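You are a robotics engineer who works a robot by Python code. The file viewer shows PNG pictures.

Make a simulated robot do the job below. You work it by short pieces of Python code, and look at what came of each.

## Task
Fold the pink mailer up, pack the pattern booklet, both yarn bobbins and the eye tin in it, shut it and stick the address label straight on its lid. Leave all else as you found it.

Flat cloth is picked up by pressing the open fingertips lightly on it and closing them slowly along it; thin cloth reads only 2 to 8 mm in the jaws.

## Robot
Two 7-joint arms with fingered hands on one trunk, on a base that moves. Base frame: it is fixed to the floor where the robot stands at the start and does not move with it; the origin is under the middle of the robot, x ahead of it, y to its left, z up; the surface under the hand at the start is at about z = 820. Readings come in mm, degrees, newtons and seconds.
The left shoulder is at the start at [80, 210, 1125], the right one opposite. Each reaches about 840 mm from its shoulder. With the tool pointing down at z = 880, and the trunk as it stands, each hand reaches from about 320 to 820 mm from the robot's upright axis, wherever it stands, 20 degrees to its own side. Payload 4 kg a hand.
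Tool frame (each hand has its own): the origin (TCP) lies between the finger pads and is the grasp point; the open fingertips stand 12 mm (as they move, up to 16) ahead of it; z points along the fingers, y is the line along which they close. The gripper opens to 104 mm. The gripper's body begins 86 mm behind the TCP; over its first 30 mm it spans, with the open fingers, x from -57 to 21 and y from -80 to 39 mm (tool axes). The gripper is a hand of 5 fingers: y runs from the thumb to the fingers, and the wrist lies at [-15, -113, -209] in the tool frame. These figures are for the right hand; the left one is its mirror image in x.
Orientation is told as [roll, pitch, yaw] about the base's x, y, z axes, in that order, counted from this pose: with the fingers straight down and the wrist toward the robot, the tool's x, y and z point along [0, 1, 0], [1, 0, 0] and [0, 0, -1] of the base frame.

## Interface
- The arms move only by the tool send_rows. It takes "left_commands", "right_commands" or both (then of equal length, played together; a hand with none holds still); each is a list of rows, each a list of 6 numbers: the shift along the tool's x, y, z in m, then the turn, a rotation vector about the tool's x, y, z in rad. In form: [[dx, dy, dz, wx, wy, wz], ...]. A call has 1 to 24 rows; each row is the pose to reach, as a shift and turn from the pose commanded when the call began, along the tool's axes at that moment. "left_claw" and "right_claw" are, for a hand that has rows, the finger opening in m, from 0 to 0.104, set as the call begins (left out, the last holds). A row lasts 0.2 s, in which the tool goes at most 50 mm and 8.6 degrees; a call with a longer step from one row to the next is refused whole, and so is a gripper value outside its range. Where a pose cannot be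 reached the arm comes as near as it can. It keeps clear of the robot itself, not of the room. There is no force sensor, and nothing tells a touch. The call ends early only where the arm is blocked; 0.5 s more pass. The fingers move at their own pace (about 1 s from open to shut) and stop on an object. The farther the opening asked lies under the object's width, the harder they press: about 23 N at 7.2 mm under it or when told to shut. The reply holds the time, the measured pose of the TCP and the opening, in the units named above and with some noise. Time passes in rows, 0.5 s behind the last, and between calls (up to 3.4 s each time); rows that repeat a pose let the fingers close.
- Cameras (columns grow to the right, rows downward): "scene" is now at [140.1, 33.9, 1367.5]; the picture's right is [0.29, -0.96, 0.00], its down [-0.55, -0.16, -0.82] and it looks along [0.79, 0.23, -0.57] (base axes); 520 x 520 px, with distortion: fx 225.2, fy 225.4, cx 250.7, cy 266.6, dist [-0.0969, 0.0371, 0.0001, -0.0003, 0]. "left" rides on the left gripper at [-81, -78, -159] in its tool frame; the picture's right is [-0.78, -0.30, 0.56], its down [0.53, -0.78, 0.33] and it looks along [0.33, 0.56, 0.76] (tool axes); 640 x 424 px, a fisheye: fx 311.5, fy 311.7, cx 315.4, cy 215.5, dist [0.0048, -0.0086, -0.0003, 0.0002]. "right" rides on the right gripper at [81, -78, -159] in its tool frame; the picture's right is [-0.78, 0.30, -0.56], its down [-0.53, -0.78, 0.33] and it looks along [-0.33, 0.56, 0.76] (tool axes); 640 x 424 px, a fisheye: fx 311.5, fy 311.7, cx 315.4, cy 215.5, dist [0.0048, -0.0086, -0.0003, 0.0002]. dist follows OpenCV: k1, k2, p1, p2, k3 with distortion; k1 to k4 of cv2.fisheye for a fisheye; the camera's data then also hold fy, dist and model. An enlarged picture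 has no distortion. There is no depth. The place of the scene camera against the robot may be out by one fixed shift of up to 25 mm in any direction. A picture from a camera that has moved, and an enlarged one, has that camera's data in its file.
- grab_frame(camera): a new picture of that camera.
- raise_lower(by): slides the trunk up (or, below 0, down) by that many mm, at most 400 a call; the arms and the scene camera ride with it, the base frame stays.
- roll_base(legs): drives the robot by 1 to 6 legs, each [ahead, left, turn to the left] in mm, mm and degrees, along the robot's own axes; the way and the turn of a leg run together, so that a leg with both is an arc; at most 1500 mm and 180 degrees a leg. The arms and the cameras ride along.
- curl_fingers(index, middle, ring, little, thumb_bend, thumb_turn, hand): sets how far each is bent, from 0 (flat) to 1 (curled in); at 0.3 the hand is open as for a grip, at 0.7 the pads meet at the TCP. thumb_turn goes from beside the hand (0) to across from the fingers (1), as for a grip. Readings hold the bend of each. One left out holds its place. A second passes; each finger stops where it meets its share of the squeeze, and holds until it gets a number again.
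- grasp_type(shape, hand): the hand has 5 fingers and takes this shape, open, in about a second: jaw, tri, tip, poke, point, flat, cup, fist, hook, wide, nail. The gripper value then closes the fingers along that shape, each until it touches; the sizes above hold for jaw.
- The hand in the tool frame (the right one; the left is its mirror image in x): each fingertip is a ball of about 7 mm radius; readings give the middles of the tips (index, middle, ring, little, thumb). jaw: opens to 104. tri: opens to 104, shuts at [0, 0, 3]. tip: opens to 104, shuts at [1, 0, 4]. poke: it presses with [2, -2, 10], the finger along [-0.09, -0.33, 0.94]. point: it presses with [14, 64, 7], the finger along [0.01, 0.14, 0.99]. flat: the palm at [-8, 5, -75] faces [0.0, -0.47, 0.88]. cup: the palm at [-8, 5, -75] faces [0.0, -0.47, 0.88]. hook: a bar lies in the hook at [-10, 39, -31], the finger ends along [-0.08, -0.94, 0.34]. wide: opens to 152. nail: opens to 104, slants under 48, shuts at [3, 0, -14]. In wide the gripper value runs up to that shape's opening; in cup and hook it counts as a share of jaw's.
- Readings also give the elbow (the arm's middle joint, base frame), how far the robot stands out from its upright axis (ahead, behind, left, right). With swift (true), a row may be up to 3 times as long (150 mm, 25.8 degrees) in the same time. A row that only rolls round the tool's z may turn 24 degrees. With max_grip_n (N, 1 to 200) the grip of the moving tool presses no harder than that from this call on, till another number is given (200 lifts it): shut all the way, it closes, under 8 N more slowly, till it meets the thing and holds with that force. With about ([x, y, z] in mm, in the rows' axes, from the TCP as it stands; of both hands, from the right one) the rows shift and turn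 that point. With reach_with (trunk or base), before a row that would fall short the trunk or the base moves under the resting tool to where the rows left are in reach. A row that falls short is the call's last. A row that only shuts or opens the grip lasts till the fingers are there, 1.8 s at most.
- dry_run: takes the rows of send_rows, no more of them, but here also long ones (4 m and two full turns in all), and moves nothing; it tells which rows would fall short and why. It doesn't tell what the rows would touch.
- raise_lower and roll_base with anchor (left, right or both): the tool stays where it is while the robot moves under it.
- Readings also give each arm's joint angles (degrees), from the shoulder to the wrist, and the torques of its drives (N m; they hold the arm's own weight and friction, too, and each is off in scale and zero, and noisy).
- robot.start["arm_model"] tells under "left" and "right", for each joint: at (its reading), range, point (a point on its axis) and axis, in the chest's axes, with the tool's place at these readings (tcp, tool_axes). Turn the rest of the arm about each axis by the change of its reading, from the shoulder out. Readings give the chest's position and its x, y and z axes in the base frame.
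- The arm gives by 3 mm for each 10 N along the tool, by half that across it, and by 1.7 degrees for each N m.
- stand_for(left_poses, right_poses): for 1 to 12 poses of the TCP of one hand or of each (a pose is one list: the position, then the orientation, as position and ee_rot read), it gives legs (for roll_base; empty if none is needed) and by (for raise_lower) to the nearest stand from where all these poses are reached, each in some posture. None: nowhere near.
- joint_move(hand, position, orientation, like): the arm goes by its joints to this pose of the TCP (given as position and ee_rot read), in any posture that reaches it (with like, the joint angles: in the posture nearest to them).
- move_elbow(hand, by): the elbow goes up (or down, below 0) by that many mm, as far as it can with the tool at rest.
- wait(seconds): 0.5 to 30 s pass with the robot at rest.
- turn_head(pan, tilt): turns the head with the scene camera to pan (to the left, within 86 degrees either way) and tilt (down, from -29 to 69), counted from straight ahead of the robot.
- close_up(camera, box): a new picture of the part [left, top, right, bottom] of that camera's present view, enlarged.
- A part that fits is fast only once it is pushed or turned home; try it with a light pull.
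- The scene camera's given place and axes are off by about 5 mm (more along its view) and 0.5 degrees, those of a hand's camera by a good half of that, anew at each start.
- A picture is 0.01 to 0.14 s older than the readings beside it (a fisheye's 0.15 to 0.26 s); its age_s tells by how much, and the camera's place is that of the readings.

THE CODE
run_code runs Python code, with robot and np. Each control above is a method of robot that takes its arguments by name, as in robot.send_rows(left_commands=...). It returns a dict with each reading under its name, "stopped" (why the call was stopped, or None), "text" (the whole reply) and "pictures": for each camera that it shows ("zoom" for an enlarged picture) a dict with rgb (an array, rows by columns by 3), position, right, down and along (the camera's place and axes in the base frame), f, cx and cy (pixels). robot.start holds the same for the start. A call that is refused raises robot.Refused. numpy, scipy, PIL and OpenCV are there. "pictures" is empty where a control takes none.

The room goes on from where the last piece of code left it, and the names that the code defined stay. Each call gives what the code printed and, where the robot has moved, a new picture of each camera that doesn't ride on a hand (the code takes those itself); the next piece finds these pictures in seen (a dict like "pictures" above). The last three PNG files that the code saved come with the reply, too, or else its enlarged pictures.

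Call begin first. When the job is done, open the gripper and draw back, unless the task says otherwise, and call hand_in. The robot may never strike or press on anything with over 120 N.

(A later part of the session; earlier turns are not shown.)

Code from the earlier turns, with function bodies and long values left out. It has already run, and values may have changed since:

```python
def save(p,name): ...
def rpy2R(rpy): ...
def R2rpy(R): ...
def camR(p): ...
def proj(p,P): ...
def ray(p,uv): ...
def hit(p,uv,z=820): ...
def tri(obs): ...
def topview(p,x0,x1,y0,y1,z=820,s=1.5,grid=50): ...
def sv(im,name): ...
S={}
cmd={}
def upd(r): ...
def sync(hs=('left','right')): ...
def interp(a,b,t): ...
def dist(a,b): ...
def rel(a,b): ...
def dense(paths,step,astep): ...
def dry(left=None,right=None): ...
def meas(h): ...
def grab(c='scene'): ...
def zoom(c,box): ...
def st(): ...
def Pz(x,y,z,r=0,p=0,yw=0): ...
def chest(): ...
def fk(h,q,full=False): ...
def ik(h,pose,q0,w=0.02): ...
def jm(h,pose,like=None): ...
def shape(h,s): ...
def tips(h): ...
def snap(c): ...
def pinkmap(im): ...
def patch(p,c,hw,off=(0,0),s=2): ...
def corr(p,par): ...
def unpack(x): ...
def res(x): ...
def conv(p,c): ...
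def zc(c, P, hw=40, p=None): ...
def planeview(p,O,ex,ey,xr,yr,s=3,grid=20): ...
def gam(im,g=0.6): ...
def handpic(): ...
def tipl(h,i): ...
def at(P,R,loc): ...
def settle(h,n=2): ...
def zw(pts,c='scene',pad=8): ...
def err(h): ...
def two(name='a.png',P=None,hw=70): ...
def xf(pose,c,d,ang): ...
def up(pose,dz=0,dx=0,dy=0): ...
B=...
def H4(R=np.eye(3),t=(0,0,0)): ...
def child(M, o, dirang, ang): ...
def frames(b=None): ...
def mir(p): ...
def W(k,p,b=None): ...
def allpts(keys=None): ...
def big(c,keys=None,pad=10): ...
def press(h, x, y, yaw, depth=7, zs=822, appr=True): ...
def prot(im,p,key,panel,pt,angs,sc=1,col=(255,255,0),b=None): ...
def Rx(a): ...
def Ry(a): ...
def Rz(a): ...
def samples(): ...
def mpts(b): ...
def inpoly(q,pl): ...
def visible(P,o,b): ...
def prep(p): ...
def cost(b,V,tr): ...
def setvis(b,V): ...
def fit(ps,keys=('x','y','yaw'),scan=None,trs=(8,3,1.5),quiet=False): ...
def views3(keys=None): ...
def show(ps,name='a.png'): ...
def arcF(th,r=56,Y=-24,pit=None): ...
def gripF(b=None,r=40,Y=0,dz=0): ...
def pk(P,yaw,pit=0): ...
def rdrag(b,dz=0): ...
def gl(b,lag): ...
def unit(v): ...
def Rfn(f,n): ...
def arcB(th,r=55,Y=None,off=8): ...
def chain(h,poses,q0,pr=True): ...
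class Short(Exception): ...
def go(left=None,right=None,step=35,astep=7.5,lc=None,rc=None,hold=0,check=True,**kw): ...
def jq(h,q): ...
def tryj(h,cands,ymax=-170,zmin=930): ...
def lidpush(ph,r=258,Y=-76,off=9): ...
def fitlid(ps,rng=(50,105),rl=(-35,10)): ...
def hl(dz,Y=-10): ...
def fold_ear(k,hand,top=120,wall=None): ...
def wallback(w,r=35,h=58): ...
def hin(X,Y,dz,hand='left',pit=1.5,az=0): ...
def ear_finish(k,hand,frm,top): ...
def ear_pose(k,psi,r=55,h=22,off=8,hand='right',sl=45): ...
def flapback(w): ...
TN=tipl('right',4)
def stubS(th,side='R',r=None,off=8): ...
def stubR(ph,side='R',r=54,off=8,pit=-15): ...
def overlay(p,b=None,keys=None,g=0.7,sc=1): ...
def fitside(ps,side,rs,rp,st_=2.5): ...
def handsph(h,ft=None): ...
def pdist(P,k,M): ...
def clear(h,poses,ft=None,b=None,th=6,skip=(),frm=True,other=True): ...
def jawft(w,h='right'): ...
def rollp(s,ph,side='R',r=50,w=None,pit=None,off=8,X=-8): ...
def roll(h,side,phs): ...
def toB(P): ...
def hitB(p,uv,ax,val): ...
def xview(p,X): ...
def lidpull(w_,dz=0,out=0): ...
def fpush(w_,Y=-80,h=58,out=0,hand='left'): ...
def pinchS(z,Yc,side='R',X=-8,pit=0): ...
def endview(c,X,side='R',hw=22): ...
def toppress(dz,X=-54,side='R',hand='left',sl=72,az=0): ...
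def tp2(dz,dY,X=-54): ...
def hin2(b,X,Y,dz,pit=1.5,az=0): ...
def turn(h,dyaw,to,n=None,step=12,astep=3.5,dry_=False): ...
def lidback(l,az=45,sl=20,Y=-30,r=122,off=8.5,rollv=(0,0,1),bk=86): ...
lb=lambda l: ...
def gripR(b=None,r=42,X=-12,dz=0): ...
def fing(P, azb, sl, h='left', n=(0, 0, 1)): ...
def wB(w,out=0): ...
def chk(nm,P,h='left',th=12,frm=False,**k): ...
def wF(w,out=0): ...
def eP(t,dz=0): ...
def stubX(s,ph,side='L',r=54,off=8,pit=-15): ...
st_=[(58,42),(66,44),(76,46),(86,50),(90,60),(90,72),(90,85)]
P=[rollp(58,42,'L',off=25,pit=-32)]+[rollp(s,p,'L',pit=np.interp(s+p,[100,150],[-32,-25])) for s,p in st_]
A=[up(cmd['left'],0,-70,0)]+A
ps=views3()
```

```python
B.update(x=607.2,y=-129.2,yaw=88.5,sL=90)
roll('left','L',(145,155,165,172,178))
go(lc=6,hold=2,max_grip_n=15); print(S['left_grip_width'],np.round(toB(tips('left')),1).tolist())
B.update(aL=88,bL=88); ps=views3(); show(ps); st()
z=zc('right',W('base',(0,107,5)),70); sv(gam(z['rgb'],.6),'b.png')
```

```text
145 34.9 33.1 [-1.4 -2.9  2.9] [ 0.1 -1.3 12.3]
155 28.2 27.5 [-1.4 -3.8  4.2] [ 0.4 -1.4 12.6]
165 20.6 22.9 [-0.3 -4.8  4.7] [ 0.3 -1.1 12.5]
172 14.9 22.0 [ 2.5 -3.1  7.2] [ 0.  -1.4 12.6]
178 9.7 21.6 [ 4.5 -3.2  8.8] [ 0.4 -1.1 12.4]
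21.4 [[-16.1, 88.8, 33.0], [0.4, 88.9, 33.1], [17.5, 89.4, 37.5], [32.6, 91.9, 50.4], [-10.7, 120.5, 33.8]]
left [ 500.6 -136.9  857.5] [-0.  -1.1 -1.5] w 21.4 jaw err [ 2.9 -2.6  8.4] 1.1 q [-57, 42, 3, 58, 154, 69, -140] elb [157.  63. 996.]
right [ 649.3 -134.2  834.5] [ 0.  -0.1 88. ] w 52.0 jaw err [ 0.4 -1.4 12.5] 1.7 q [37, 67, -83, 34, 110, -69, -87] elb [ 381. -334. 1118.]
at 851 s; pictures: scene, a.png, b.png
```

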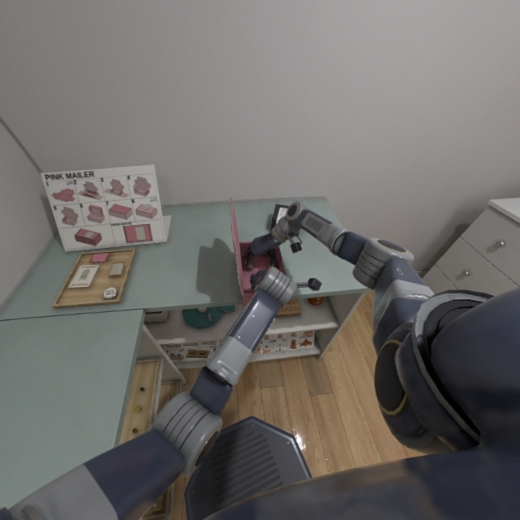

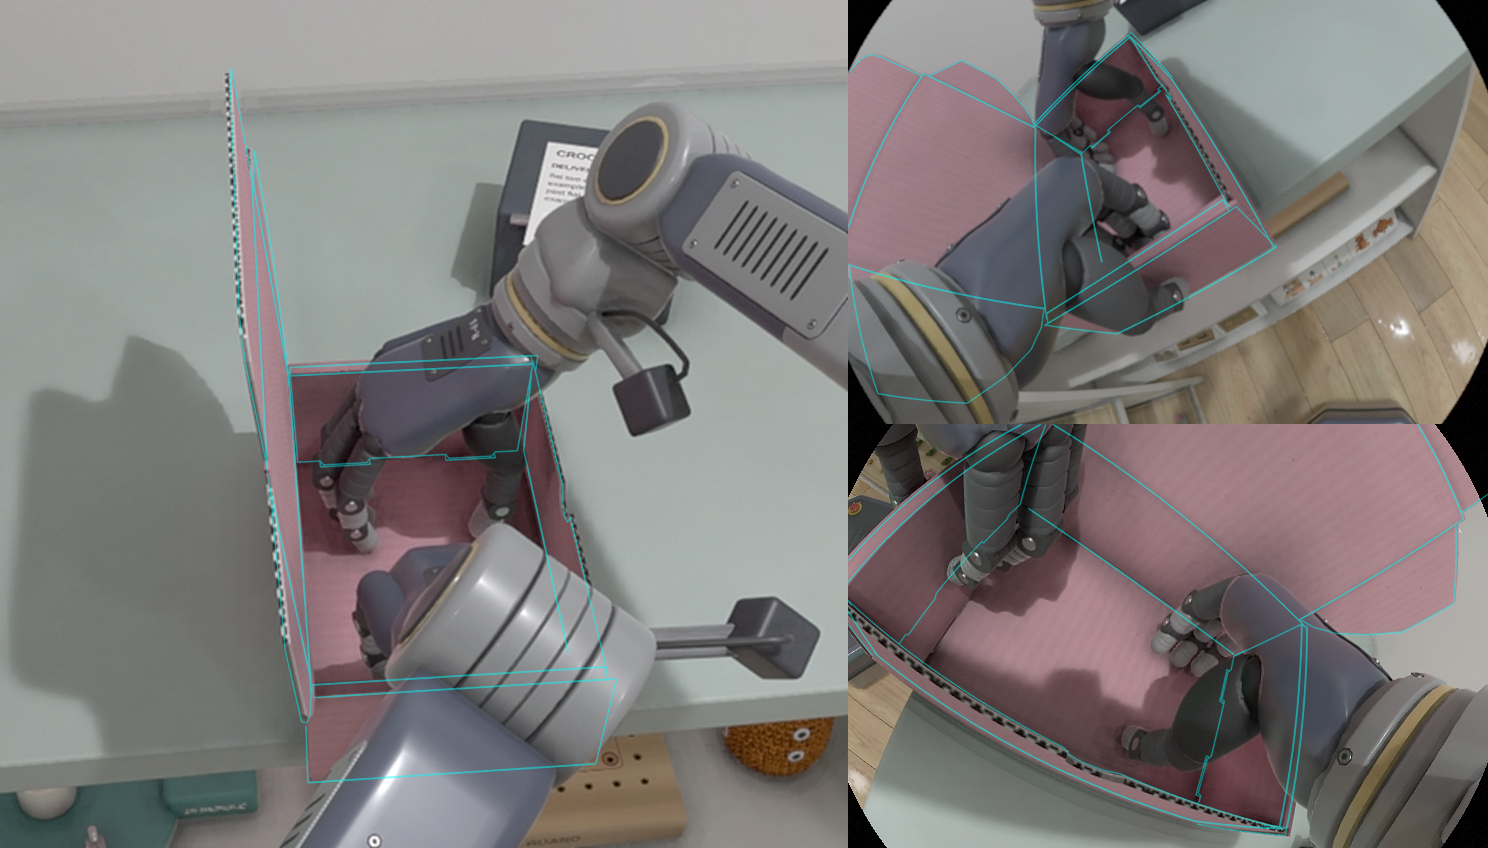

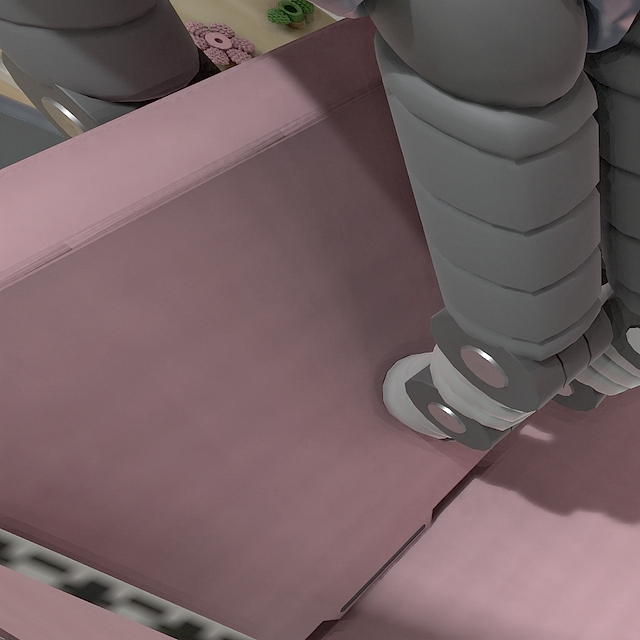

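```python
for dz in (5,5,3):
    go(left=up(cmd['left'],dz,1,0),lc=0,step=3,hold=2,max_grip_n=22)
    print(S['left_grip_width'],np.round(err('left'),1),np.round(toB(tips('left'))[[0,4]],1).tolist())
z=zc('right',W('base',(0,107,5)),70); sv(np.hstack([gam(z['rgb'],.6),gam(zc('left',W('base',(-60,108,70)),40)['rgb'],.6)]),'b.png')
```

```text
20.5 [ 1.9 -2.5  3.9] [[-16.1, 89.3, 34.2], [-10.6, 120.5, 34.5]]
19.6 [ 0.8 -2.2 -0.2] [[-15.9, 89.5, 35.0], [-11.3, 120.1, 35.7]]
16.8 [ 1.6 -2.2 -2.3] [[-15.2, 90.6, 35.2], [-10.0, 119.1, 37.0]]
at 854 s; pictures: scene, b.png
```

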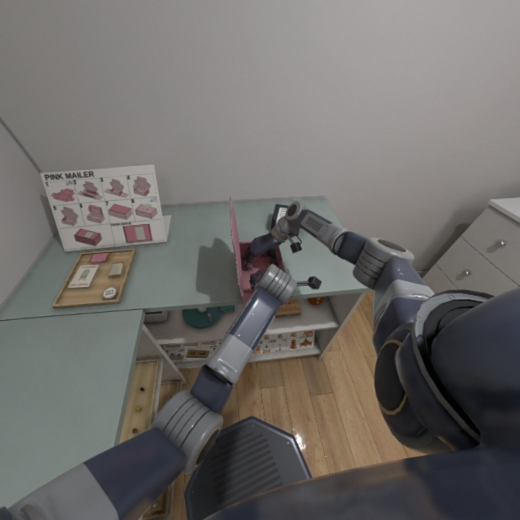

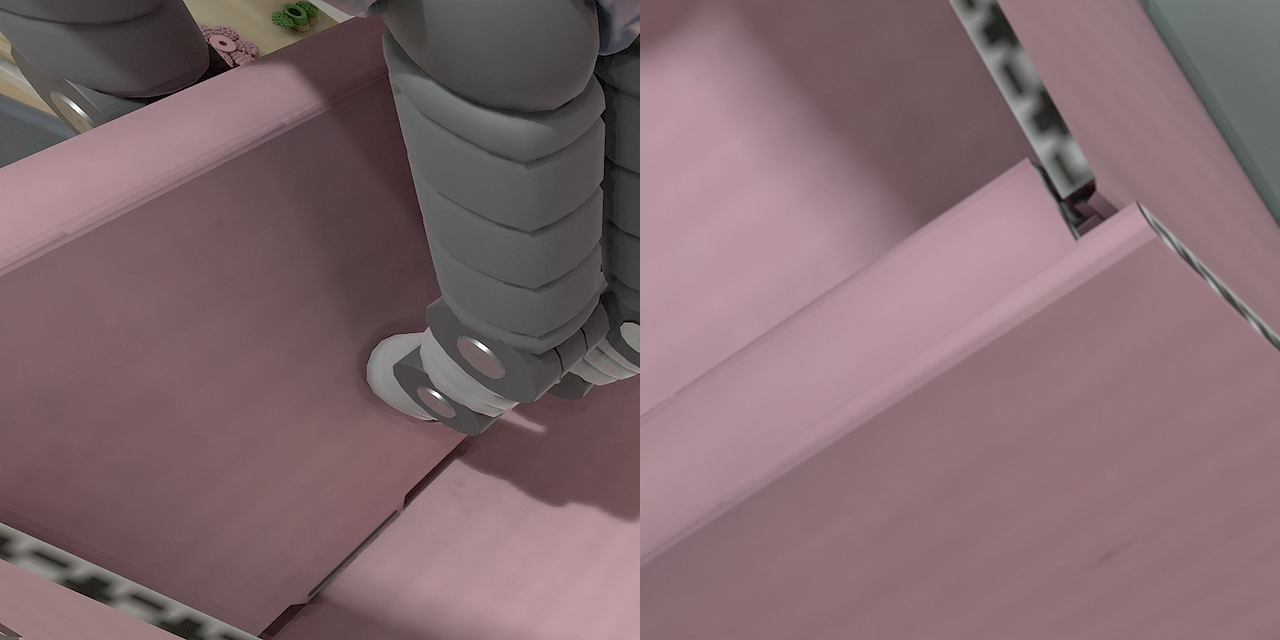

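```python
for dz in (2,2,2):
    go(left=up(cmd['left'],dz,0.5,0),lc=0,step=3,hold=2,max_grip_n=28)
    print(S['left_grip_width'],np.round(err('left'),1),np.round(toB(tips('left'))[[0,4]],1).tolist())
    if S['left_grip_width']<11.5: break
z=zc('right',W('base',(0,107,5)),70); sv(np.hstack([gam(z['rgb'],.6),gam(zc('left',W('base',(-60,108,70)),40)['rgb'],.6)]),'b.png')
```

```text
14.9 [ 0.5 -1.8 -2.1] [[-15.4, 91.9, 37.5], [-11.0, 118.2, 39.2]]
14.4 [-0.8 -2.7 -4.2] [[-17.6, 93.0, 38.3], [-11.9, 119.1, 39.1]]
11.6 [-0.3 -2.8 -2.8] [[-17.7, 92.8, 39.9], [-11.0, 117.5, 41.9]]
at 858 s; pictures: scene, b.png
```

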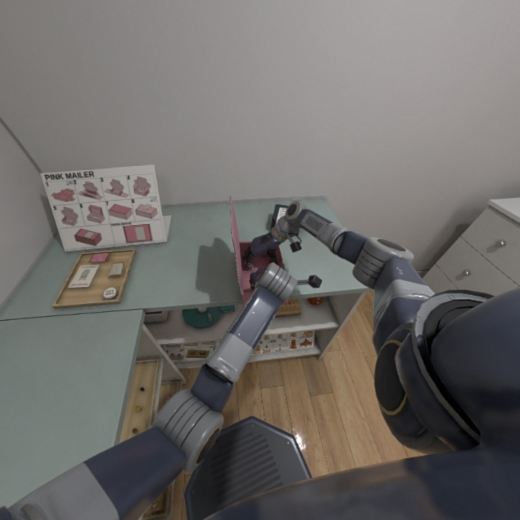

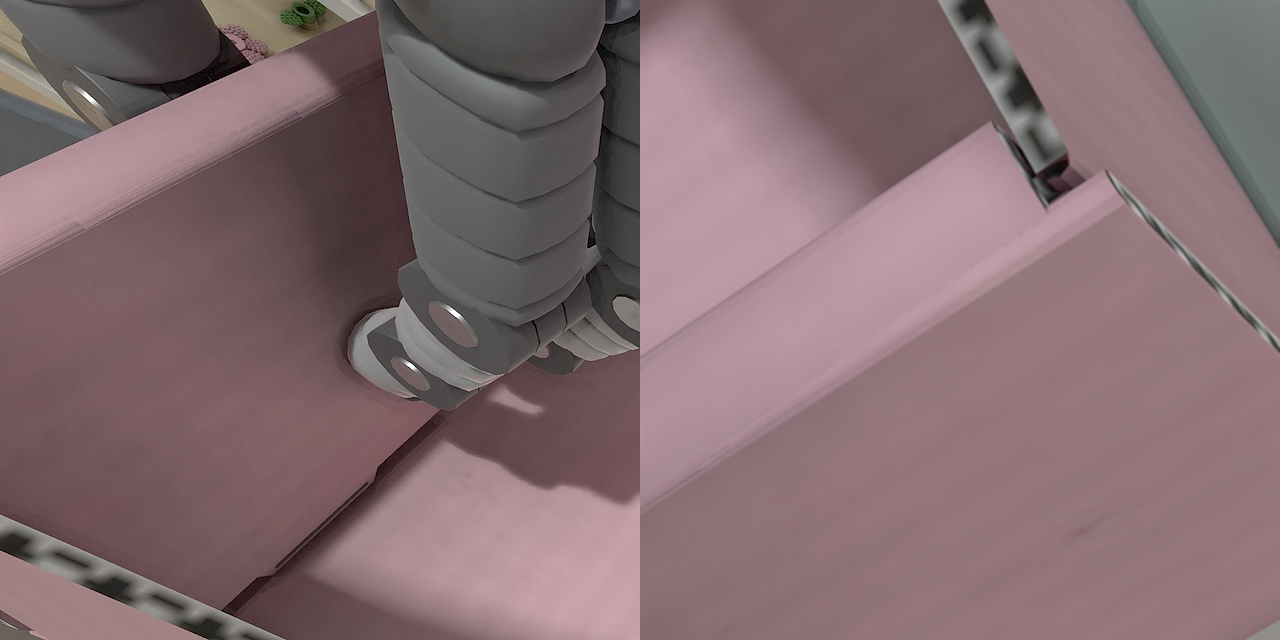

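```python
go(left=up(cmd['left'],-3,2,0),lc=40,hold=2)
p=pinchS(19,-105,'L',X=-6); print(clear('left',p,th=6,b={**B,'aL':78,'bL':78}))
go(left=p,step=5,hold=1); print(np.round(err('left'),1))
go(left=pinchS(20.5,-109,'L',X=-6),lc=0,step=1,hold=3,max_grip_n=23)
print(S['left_grip_width'],np.round(err('left'),1),np.round(toB(tips('left')),1).tolist())
z=zc('right',W('base',(0,107,5)),70); sv(np.hstack([gam(z['rgb'],.6),gam(zc('left',W('base',(-60,108,70)),40)['rgb'],.6)]),'b.png')
ps=views3(); show(ps)
```

```text
{'bL': (-5, 'tip1', 0)}
[-0.3 -3.6 -0.1]
7.9 [-0.2 -2.7 -2.3] [[-13.5, 100.6, 19.2], [2.0, 98.3, 18.2], [19.3, 98.9, 22.5], [34.7, 99.7, 33.4], [-8.6, 118.4, 19.6]]
at 865 s; pictures: scene, b.png, a.png
```

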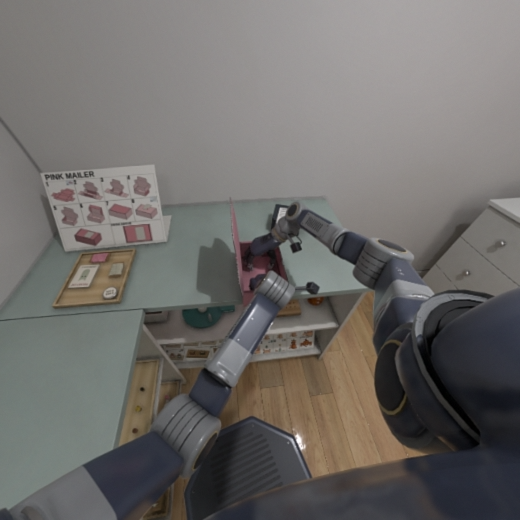

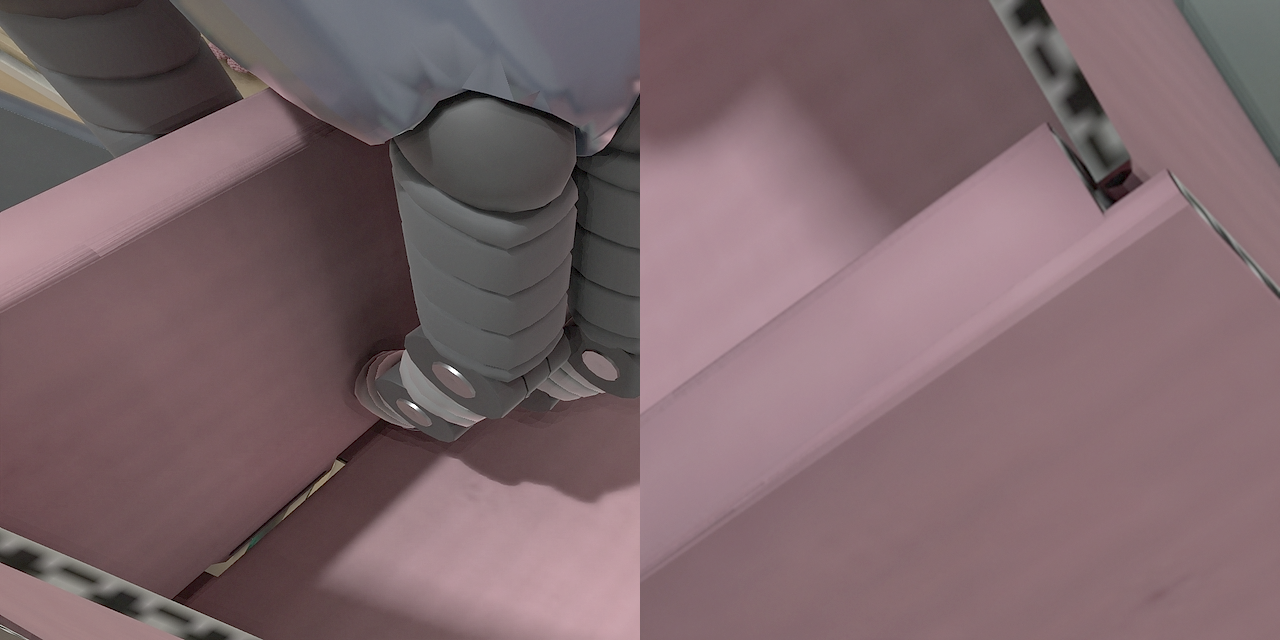

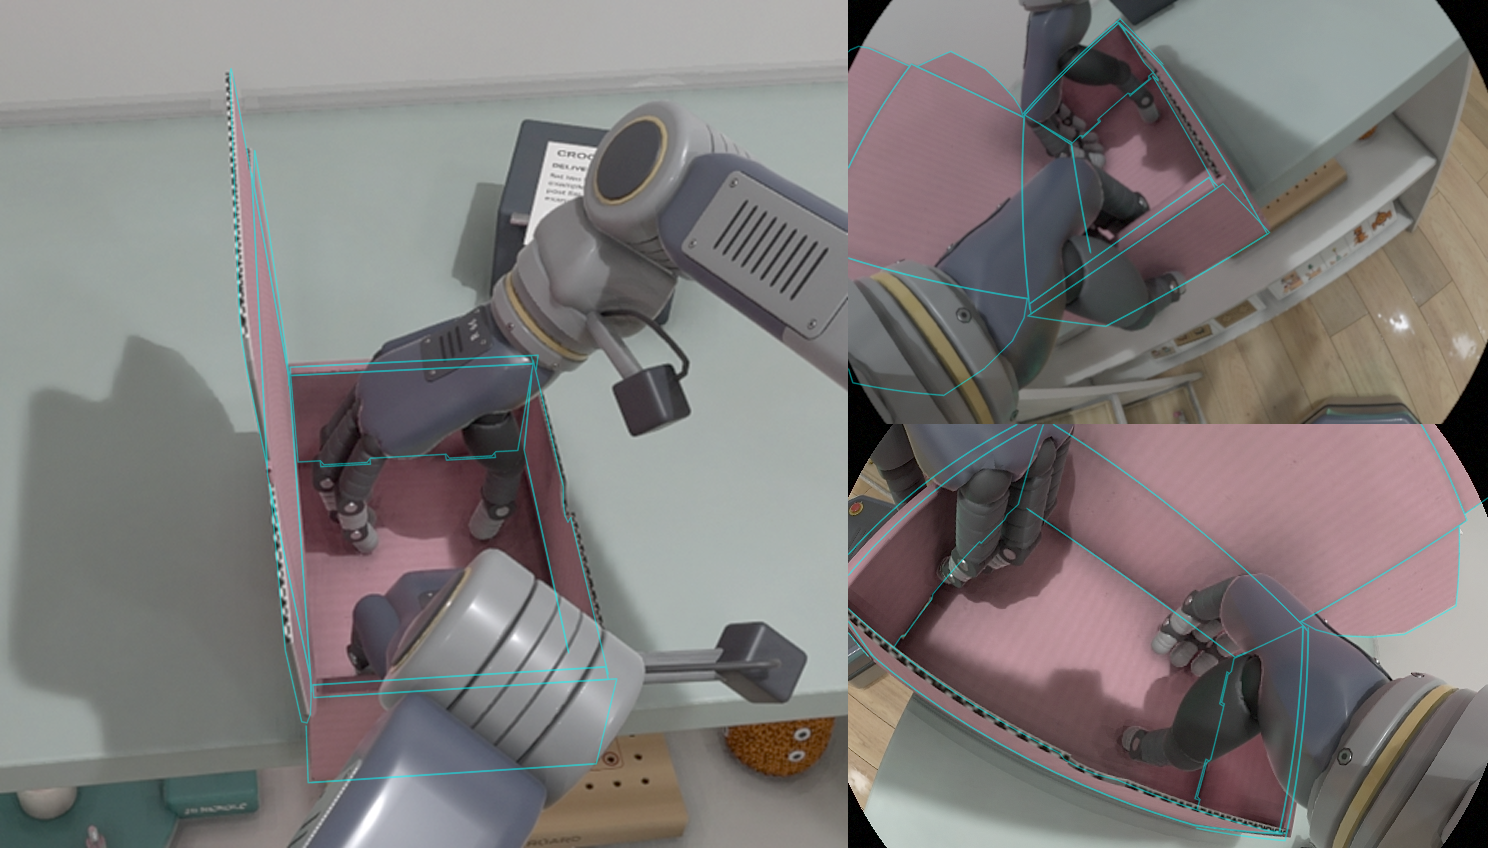

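```python
def tabv(): return gam(zc('right',W('base',(-38,107,2)),27)['rgb'],.55)
a=tabv()
go(left=up(cmd['left'],-3),step=2,hold=2); print(np.round(err('left'),1),S['left_grip_width'])
b_=tabv()
sv(np.hstack([a,b_]),'a.png')
```

```text
[ 1.8 -2.5  1.1] 7.3
at 866 s; pictures: scene, a.png
```

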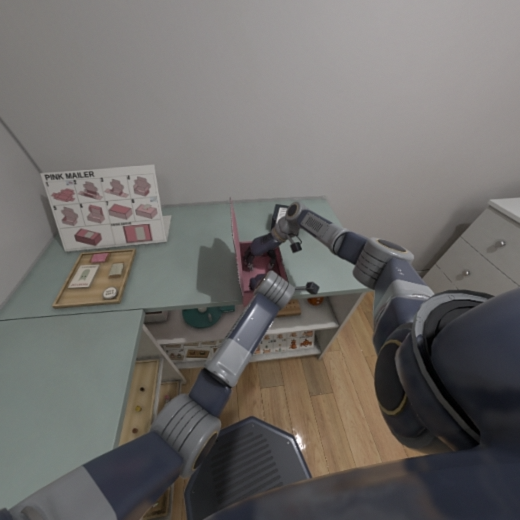

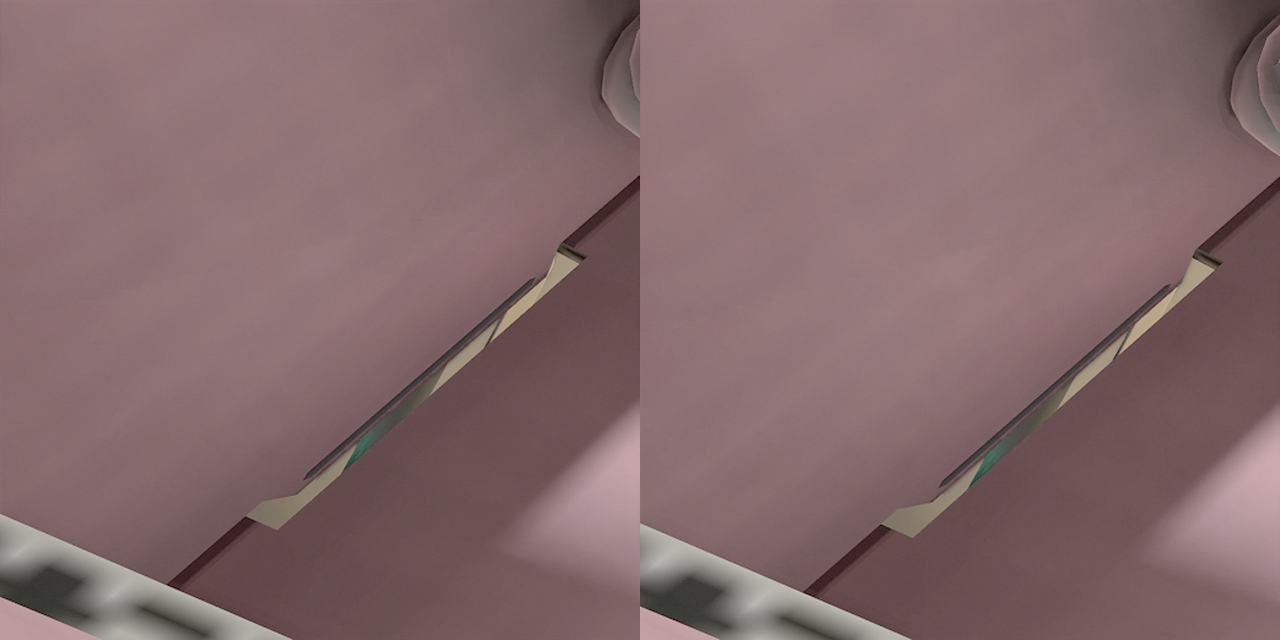

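```python
go(left=up(cmd['left'],1.5),step=2)
R=[hin(-3,-42,10,'right'),hin(-8,-30,100,'right'),hin(-90,0,130,'right')]
print(clear('right',R,th=8)); go(right=R,step=25)
go(left=up(cmd['left'],1,48,0),step=8,hold=1)
go(left=up(cmd['left'],-1),step=8)
shape('right','point'); go(rc=0,hold=2); print(np.round(S['right_fingertips'],1).tolist())
B['x']+=48; ps=views3(); fit(ps,scan={'F':(80,98),'Bk':(80,98)}); show(ps); st()
```

```text
{'base': (-1, 'tip1', 0), 'Bk': (7, 'f3', 0), 'table': (1, 'tip1', 0), 'lid': (8, 'f3', 1)}
[[13.7, 63.2, -0.8], [-9.6, -6.9, -58.4], [-24.8, -10.1, -63.1], [-37.1, -10.2, -66.9], [17.6, 29.6, -27.4]]
{'x': 657.6, 'y': -119.8, 'yaw': 94.7, 'F': 92.3, 'Bk': 91.4}
left [ 546.3 -135.7  843.6] [ 0.1 -0.2 -1.5] w 7.6 jaw err [ 0.3 -3.3  0.1] 0.2 q [-56, 49, 8, 44, 152, 61, -142] elb [ 180.   51. 1022.]
right [ 604.1 -222.3  964.7] [ 0.3  1.4 88.5] w 0.0 point err [-0.7 -3.2  0.7] 0.3 q [59, 79, -83, 61, 111, -80, -75] elb [ 333. -433. 1174.]
at 875 s; pictures: scene, a.png
```

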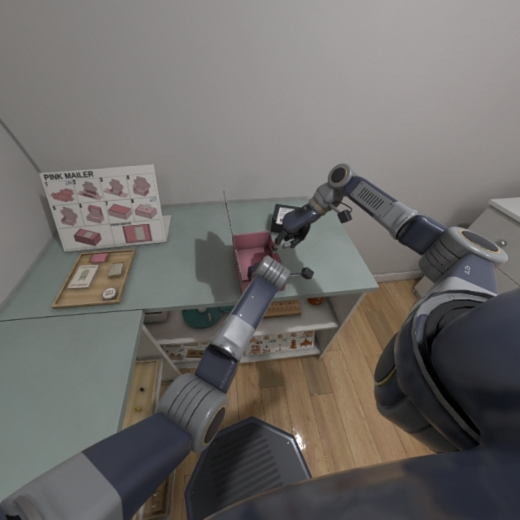

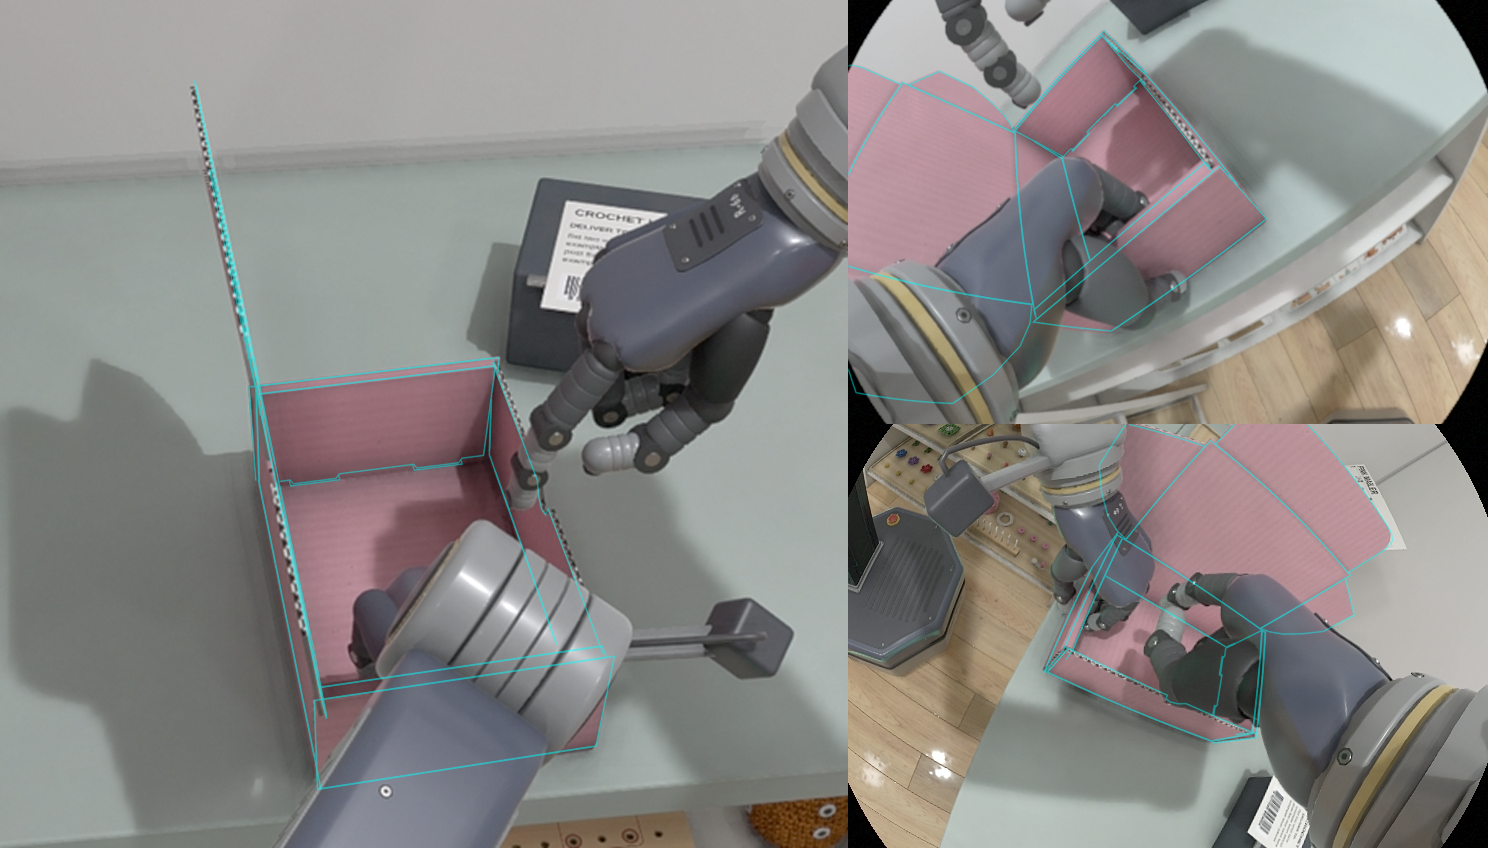

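```python
PT=np.array([13.4,63.2,-0.3])
def tpL(dz,Y=109.5,X=-54):
    p=toppress(dz,X,'L','right'); v=frames()['base'][:3,1]*(Y-107.5)
    return up(p,0,v[0],v[1])
R=[up(tpL(30),0,20,-40),tpL(6)]
print(clear('right',R,th=12)); print(dry(right=R+[tpL(-19)])[:200])
go(right=R,step=20,hold=2)
print(np.round(toB(tips('right')[0]),1),np.round(err('right'),1))
ps=views3(); fit(ps)
sv(endview('right',-69,'L'),'a.png'); two('b.png',W('base',(-50,108,70)),45)
```

```text
{'sL': (11, 'tip0', 1), 'aL': (10, 'tip0', 1), 'bL': (11, 'tip0', 1), 'otherhand': (6, 'f0', 1)}
every row is in reach
right fingertips at the last pose, as now bent (base frame): [[571.0, -109.0, 888.0], [608.0, -162.0, 956.0], [623.0, -161.0, 961.0], [635.0, -158.0, 965.0], [574.0, -137.0, 920.
[-57.9 110.7  92.2] [-0.6 -4.1 -0.1]
{'x': 656.9, 'y': -119.9, 'yaw': 94.6}
[-178.  172.  270.]
at 877 s; pictures: scene, a.png, b.png
```

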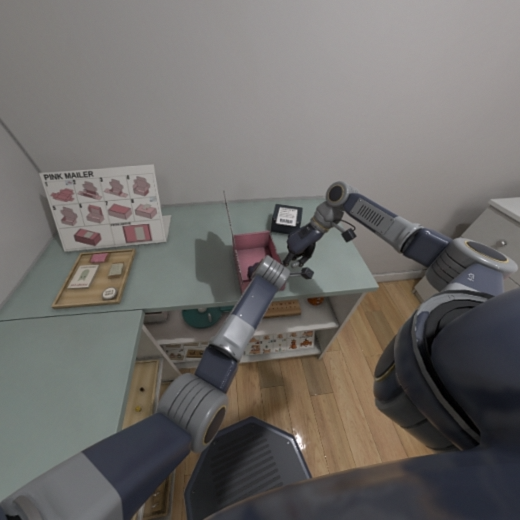

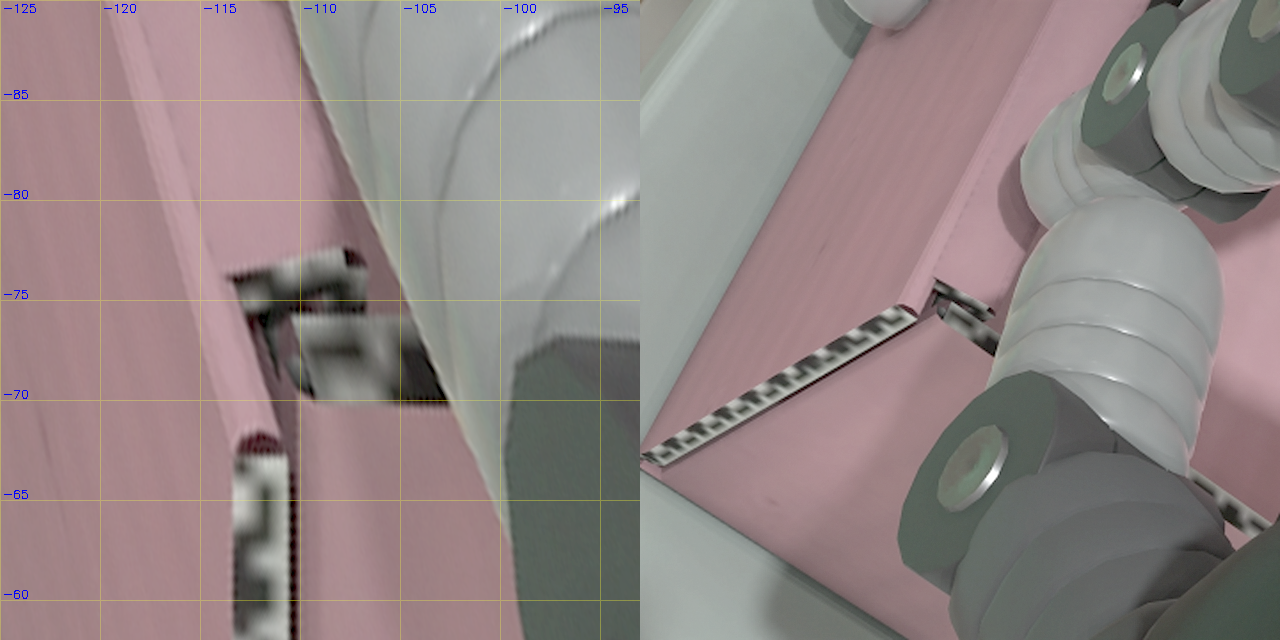

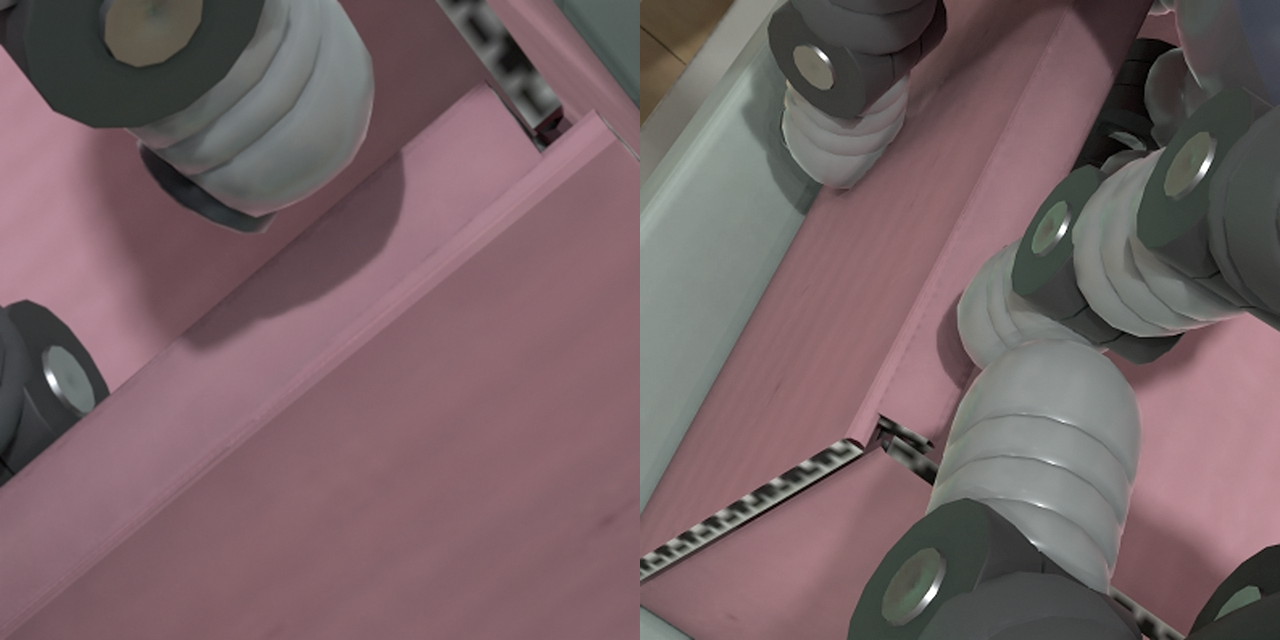

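```python
go(right=tpL(2,107.5,-52),lc=0,max_grip_n=8,step=4,hold=1)
ims=[]
for dz in (-9,-18):
    go(right=tpL(dz,107.5,-52),step=3,hold=1)
    print(dz,np.round(err('right'),1),np.round(err('left'),1),S['left_grip_width'],np.round(toB(tips('right')[0]),1))
    ims.append(endview('right',-69,'L'))
sv(np.vstack(ims),'a.png'); two('b.png',W('base',(-50,108,70)),45)
```

```text
-9 [-2.2 -4.9  4. ] [-0.  -3.3 -0. ] 8.6 [-56.5 110.7  82.5]
[-179.  172.  258.]
-18 [-0.5 -4.3  9.9] [-0.4 -3.2  0.1] 6.6 [-55.8 108.6  81.1]
[-184.  171.  255.]
at 880 s; pictures: scene, a.png, b.png
```

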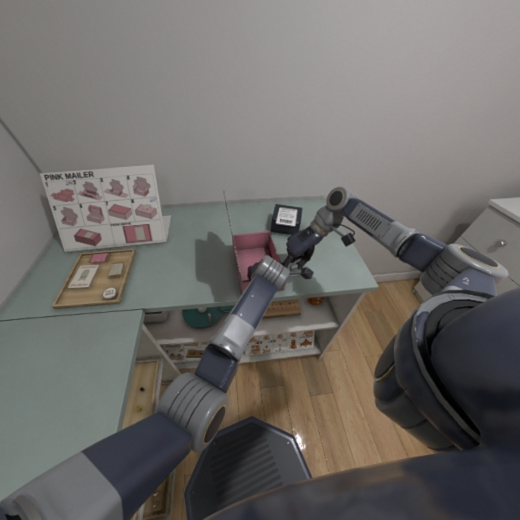

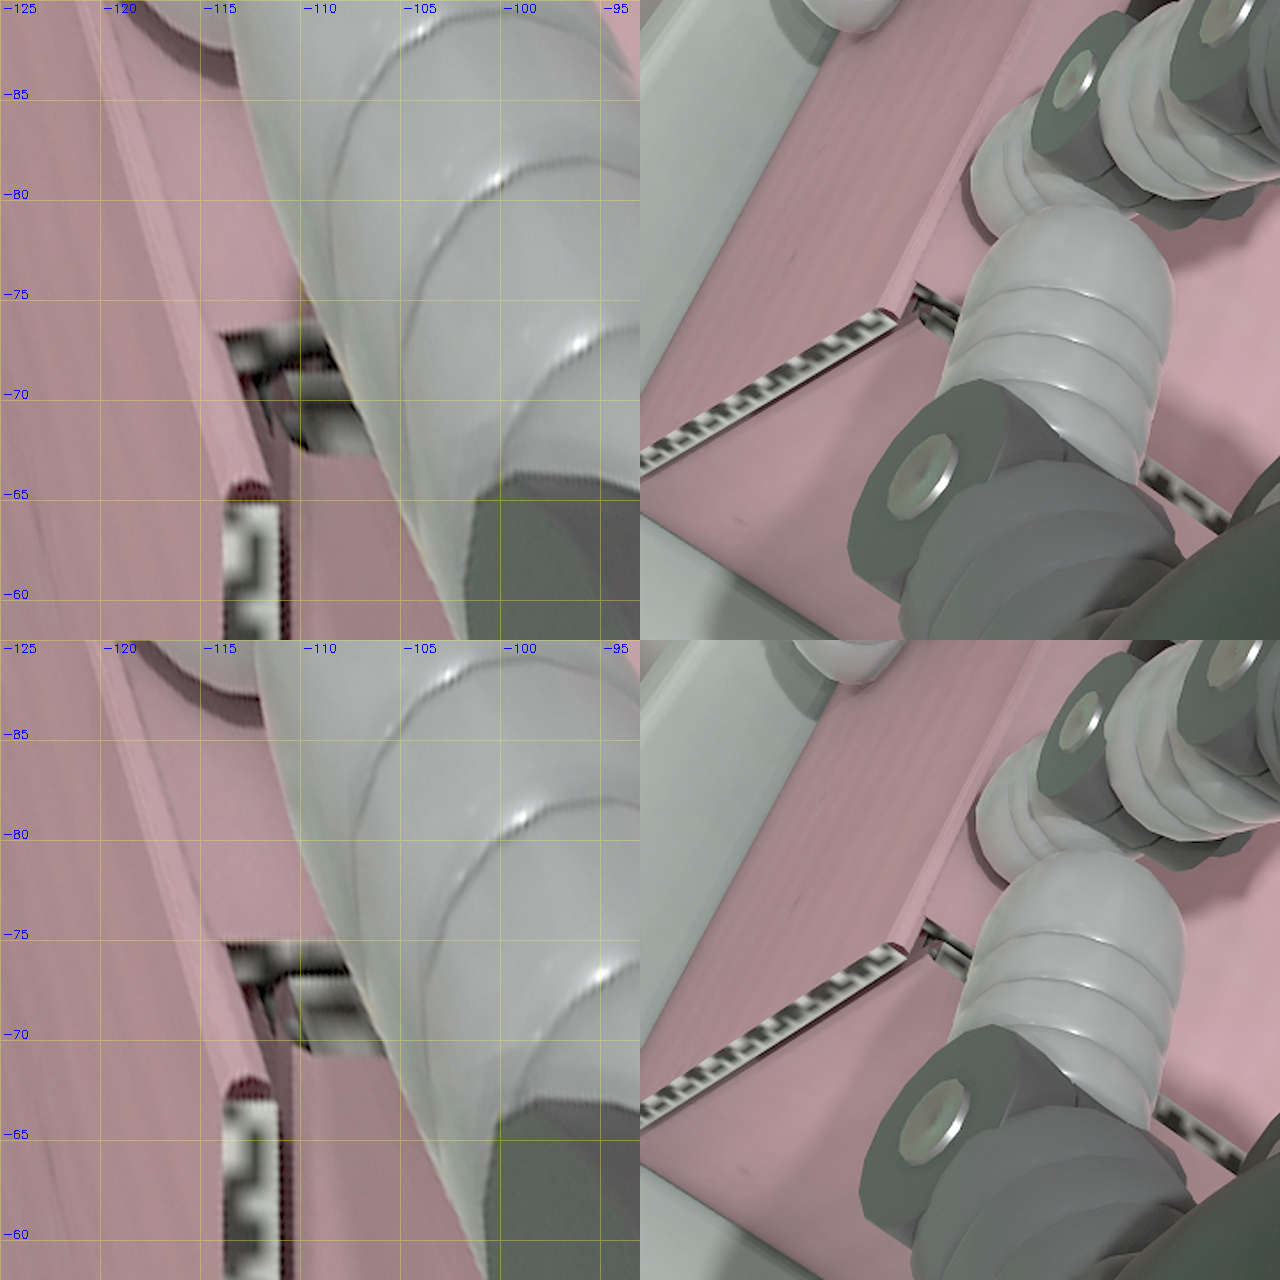

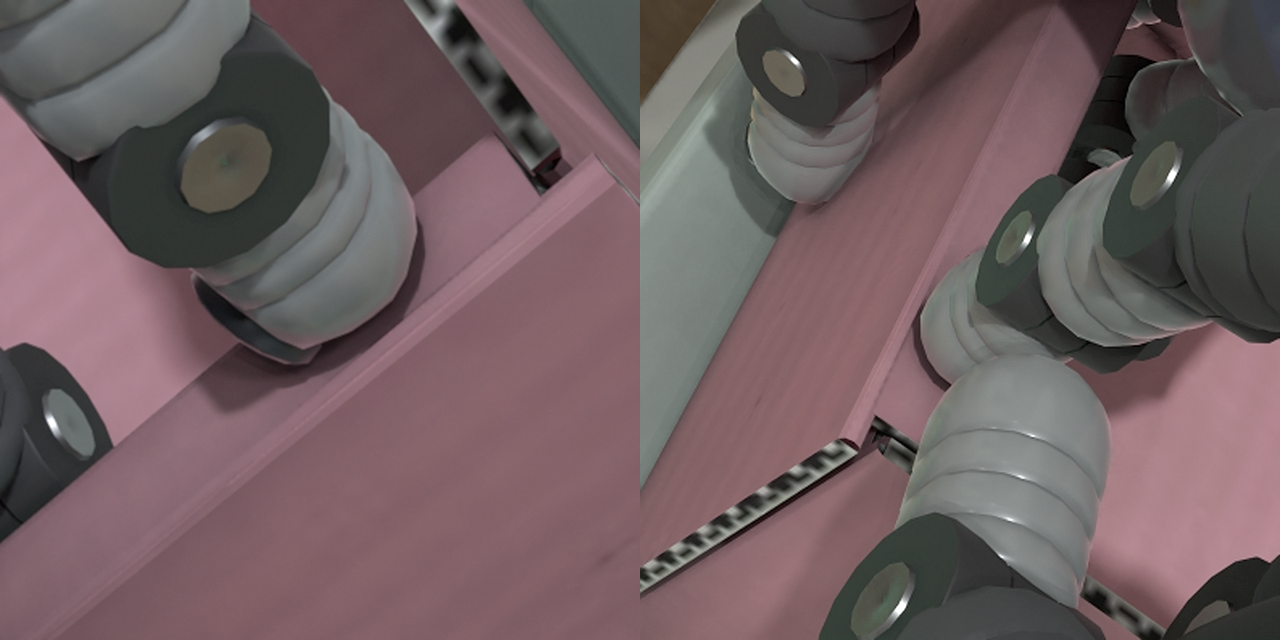

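```python
go(right=tpL(-21,107.5,-52),step=3,hold=1)
for w in (12,18,30): go(lc=w,hold=1)
print(np.round(err('right'),1),S['left_grip_width'])
a=endview('right',-69,'L')
go(right=tpL(8,107.5,-54),step=4,hold=1)
go(lc=48,hold=2,max_grip_n=200)
sv(np.vstack([a,endview('right',-69,'L')]),'a.png')
R=[up(tpL(30),0,20,-40),hin(-90,-20,130,'right')]
print(clear('right',R,th=8)); go(right=R,step=25,hold=1)
z=zc('right',W('base',(0,107,20)),60); sv(gam(z['rgb'],.6),'b.png')
```

```text
[-0.7 -2.8 11.6] 29.6
[-183.  172.  253.]
[-176.  172.  274.]
{}
at 891 s; pictures: scene, a.png, b.png
```

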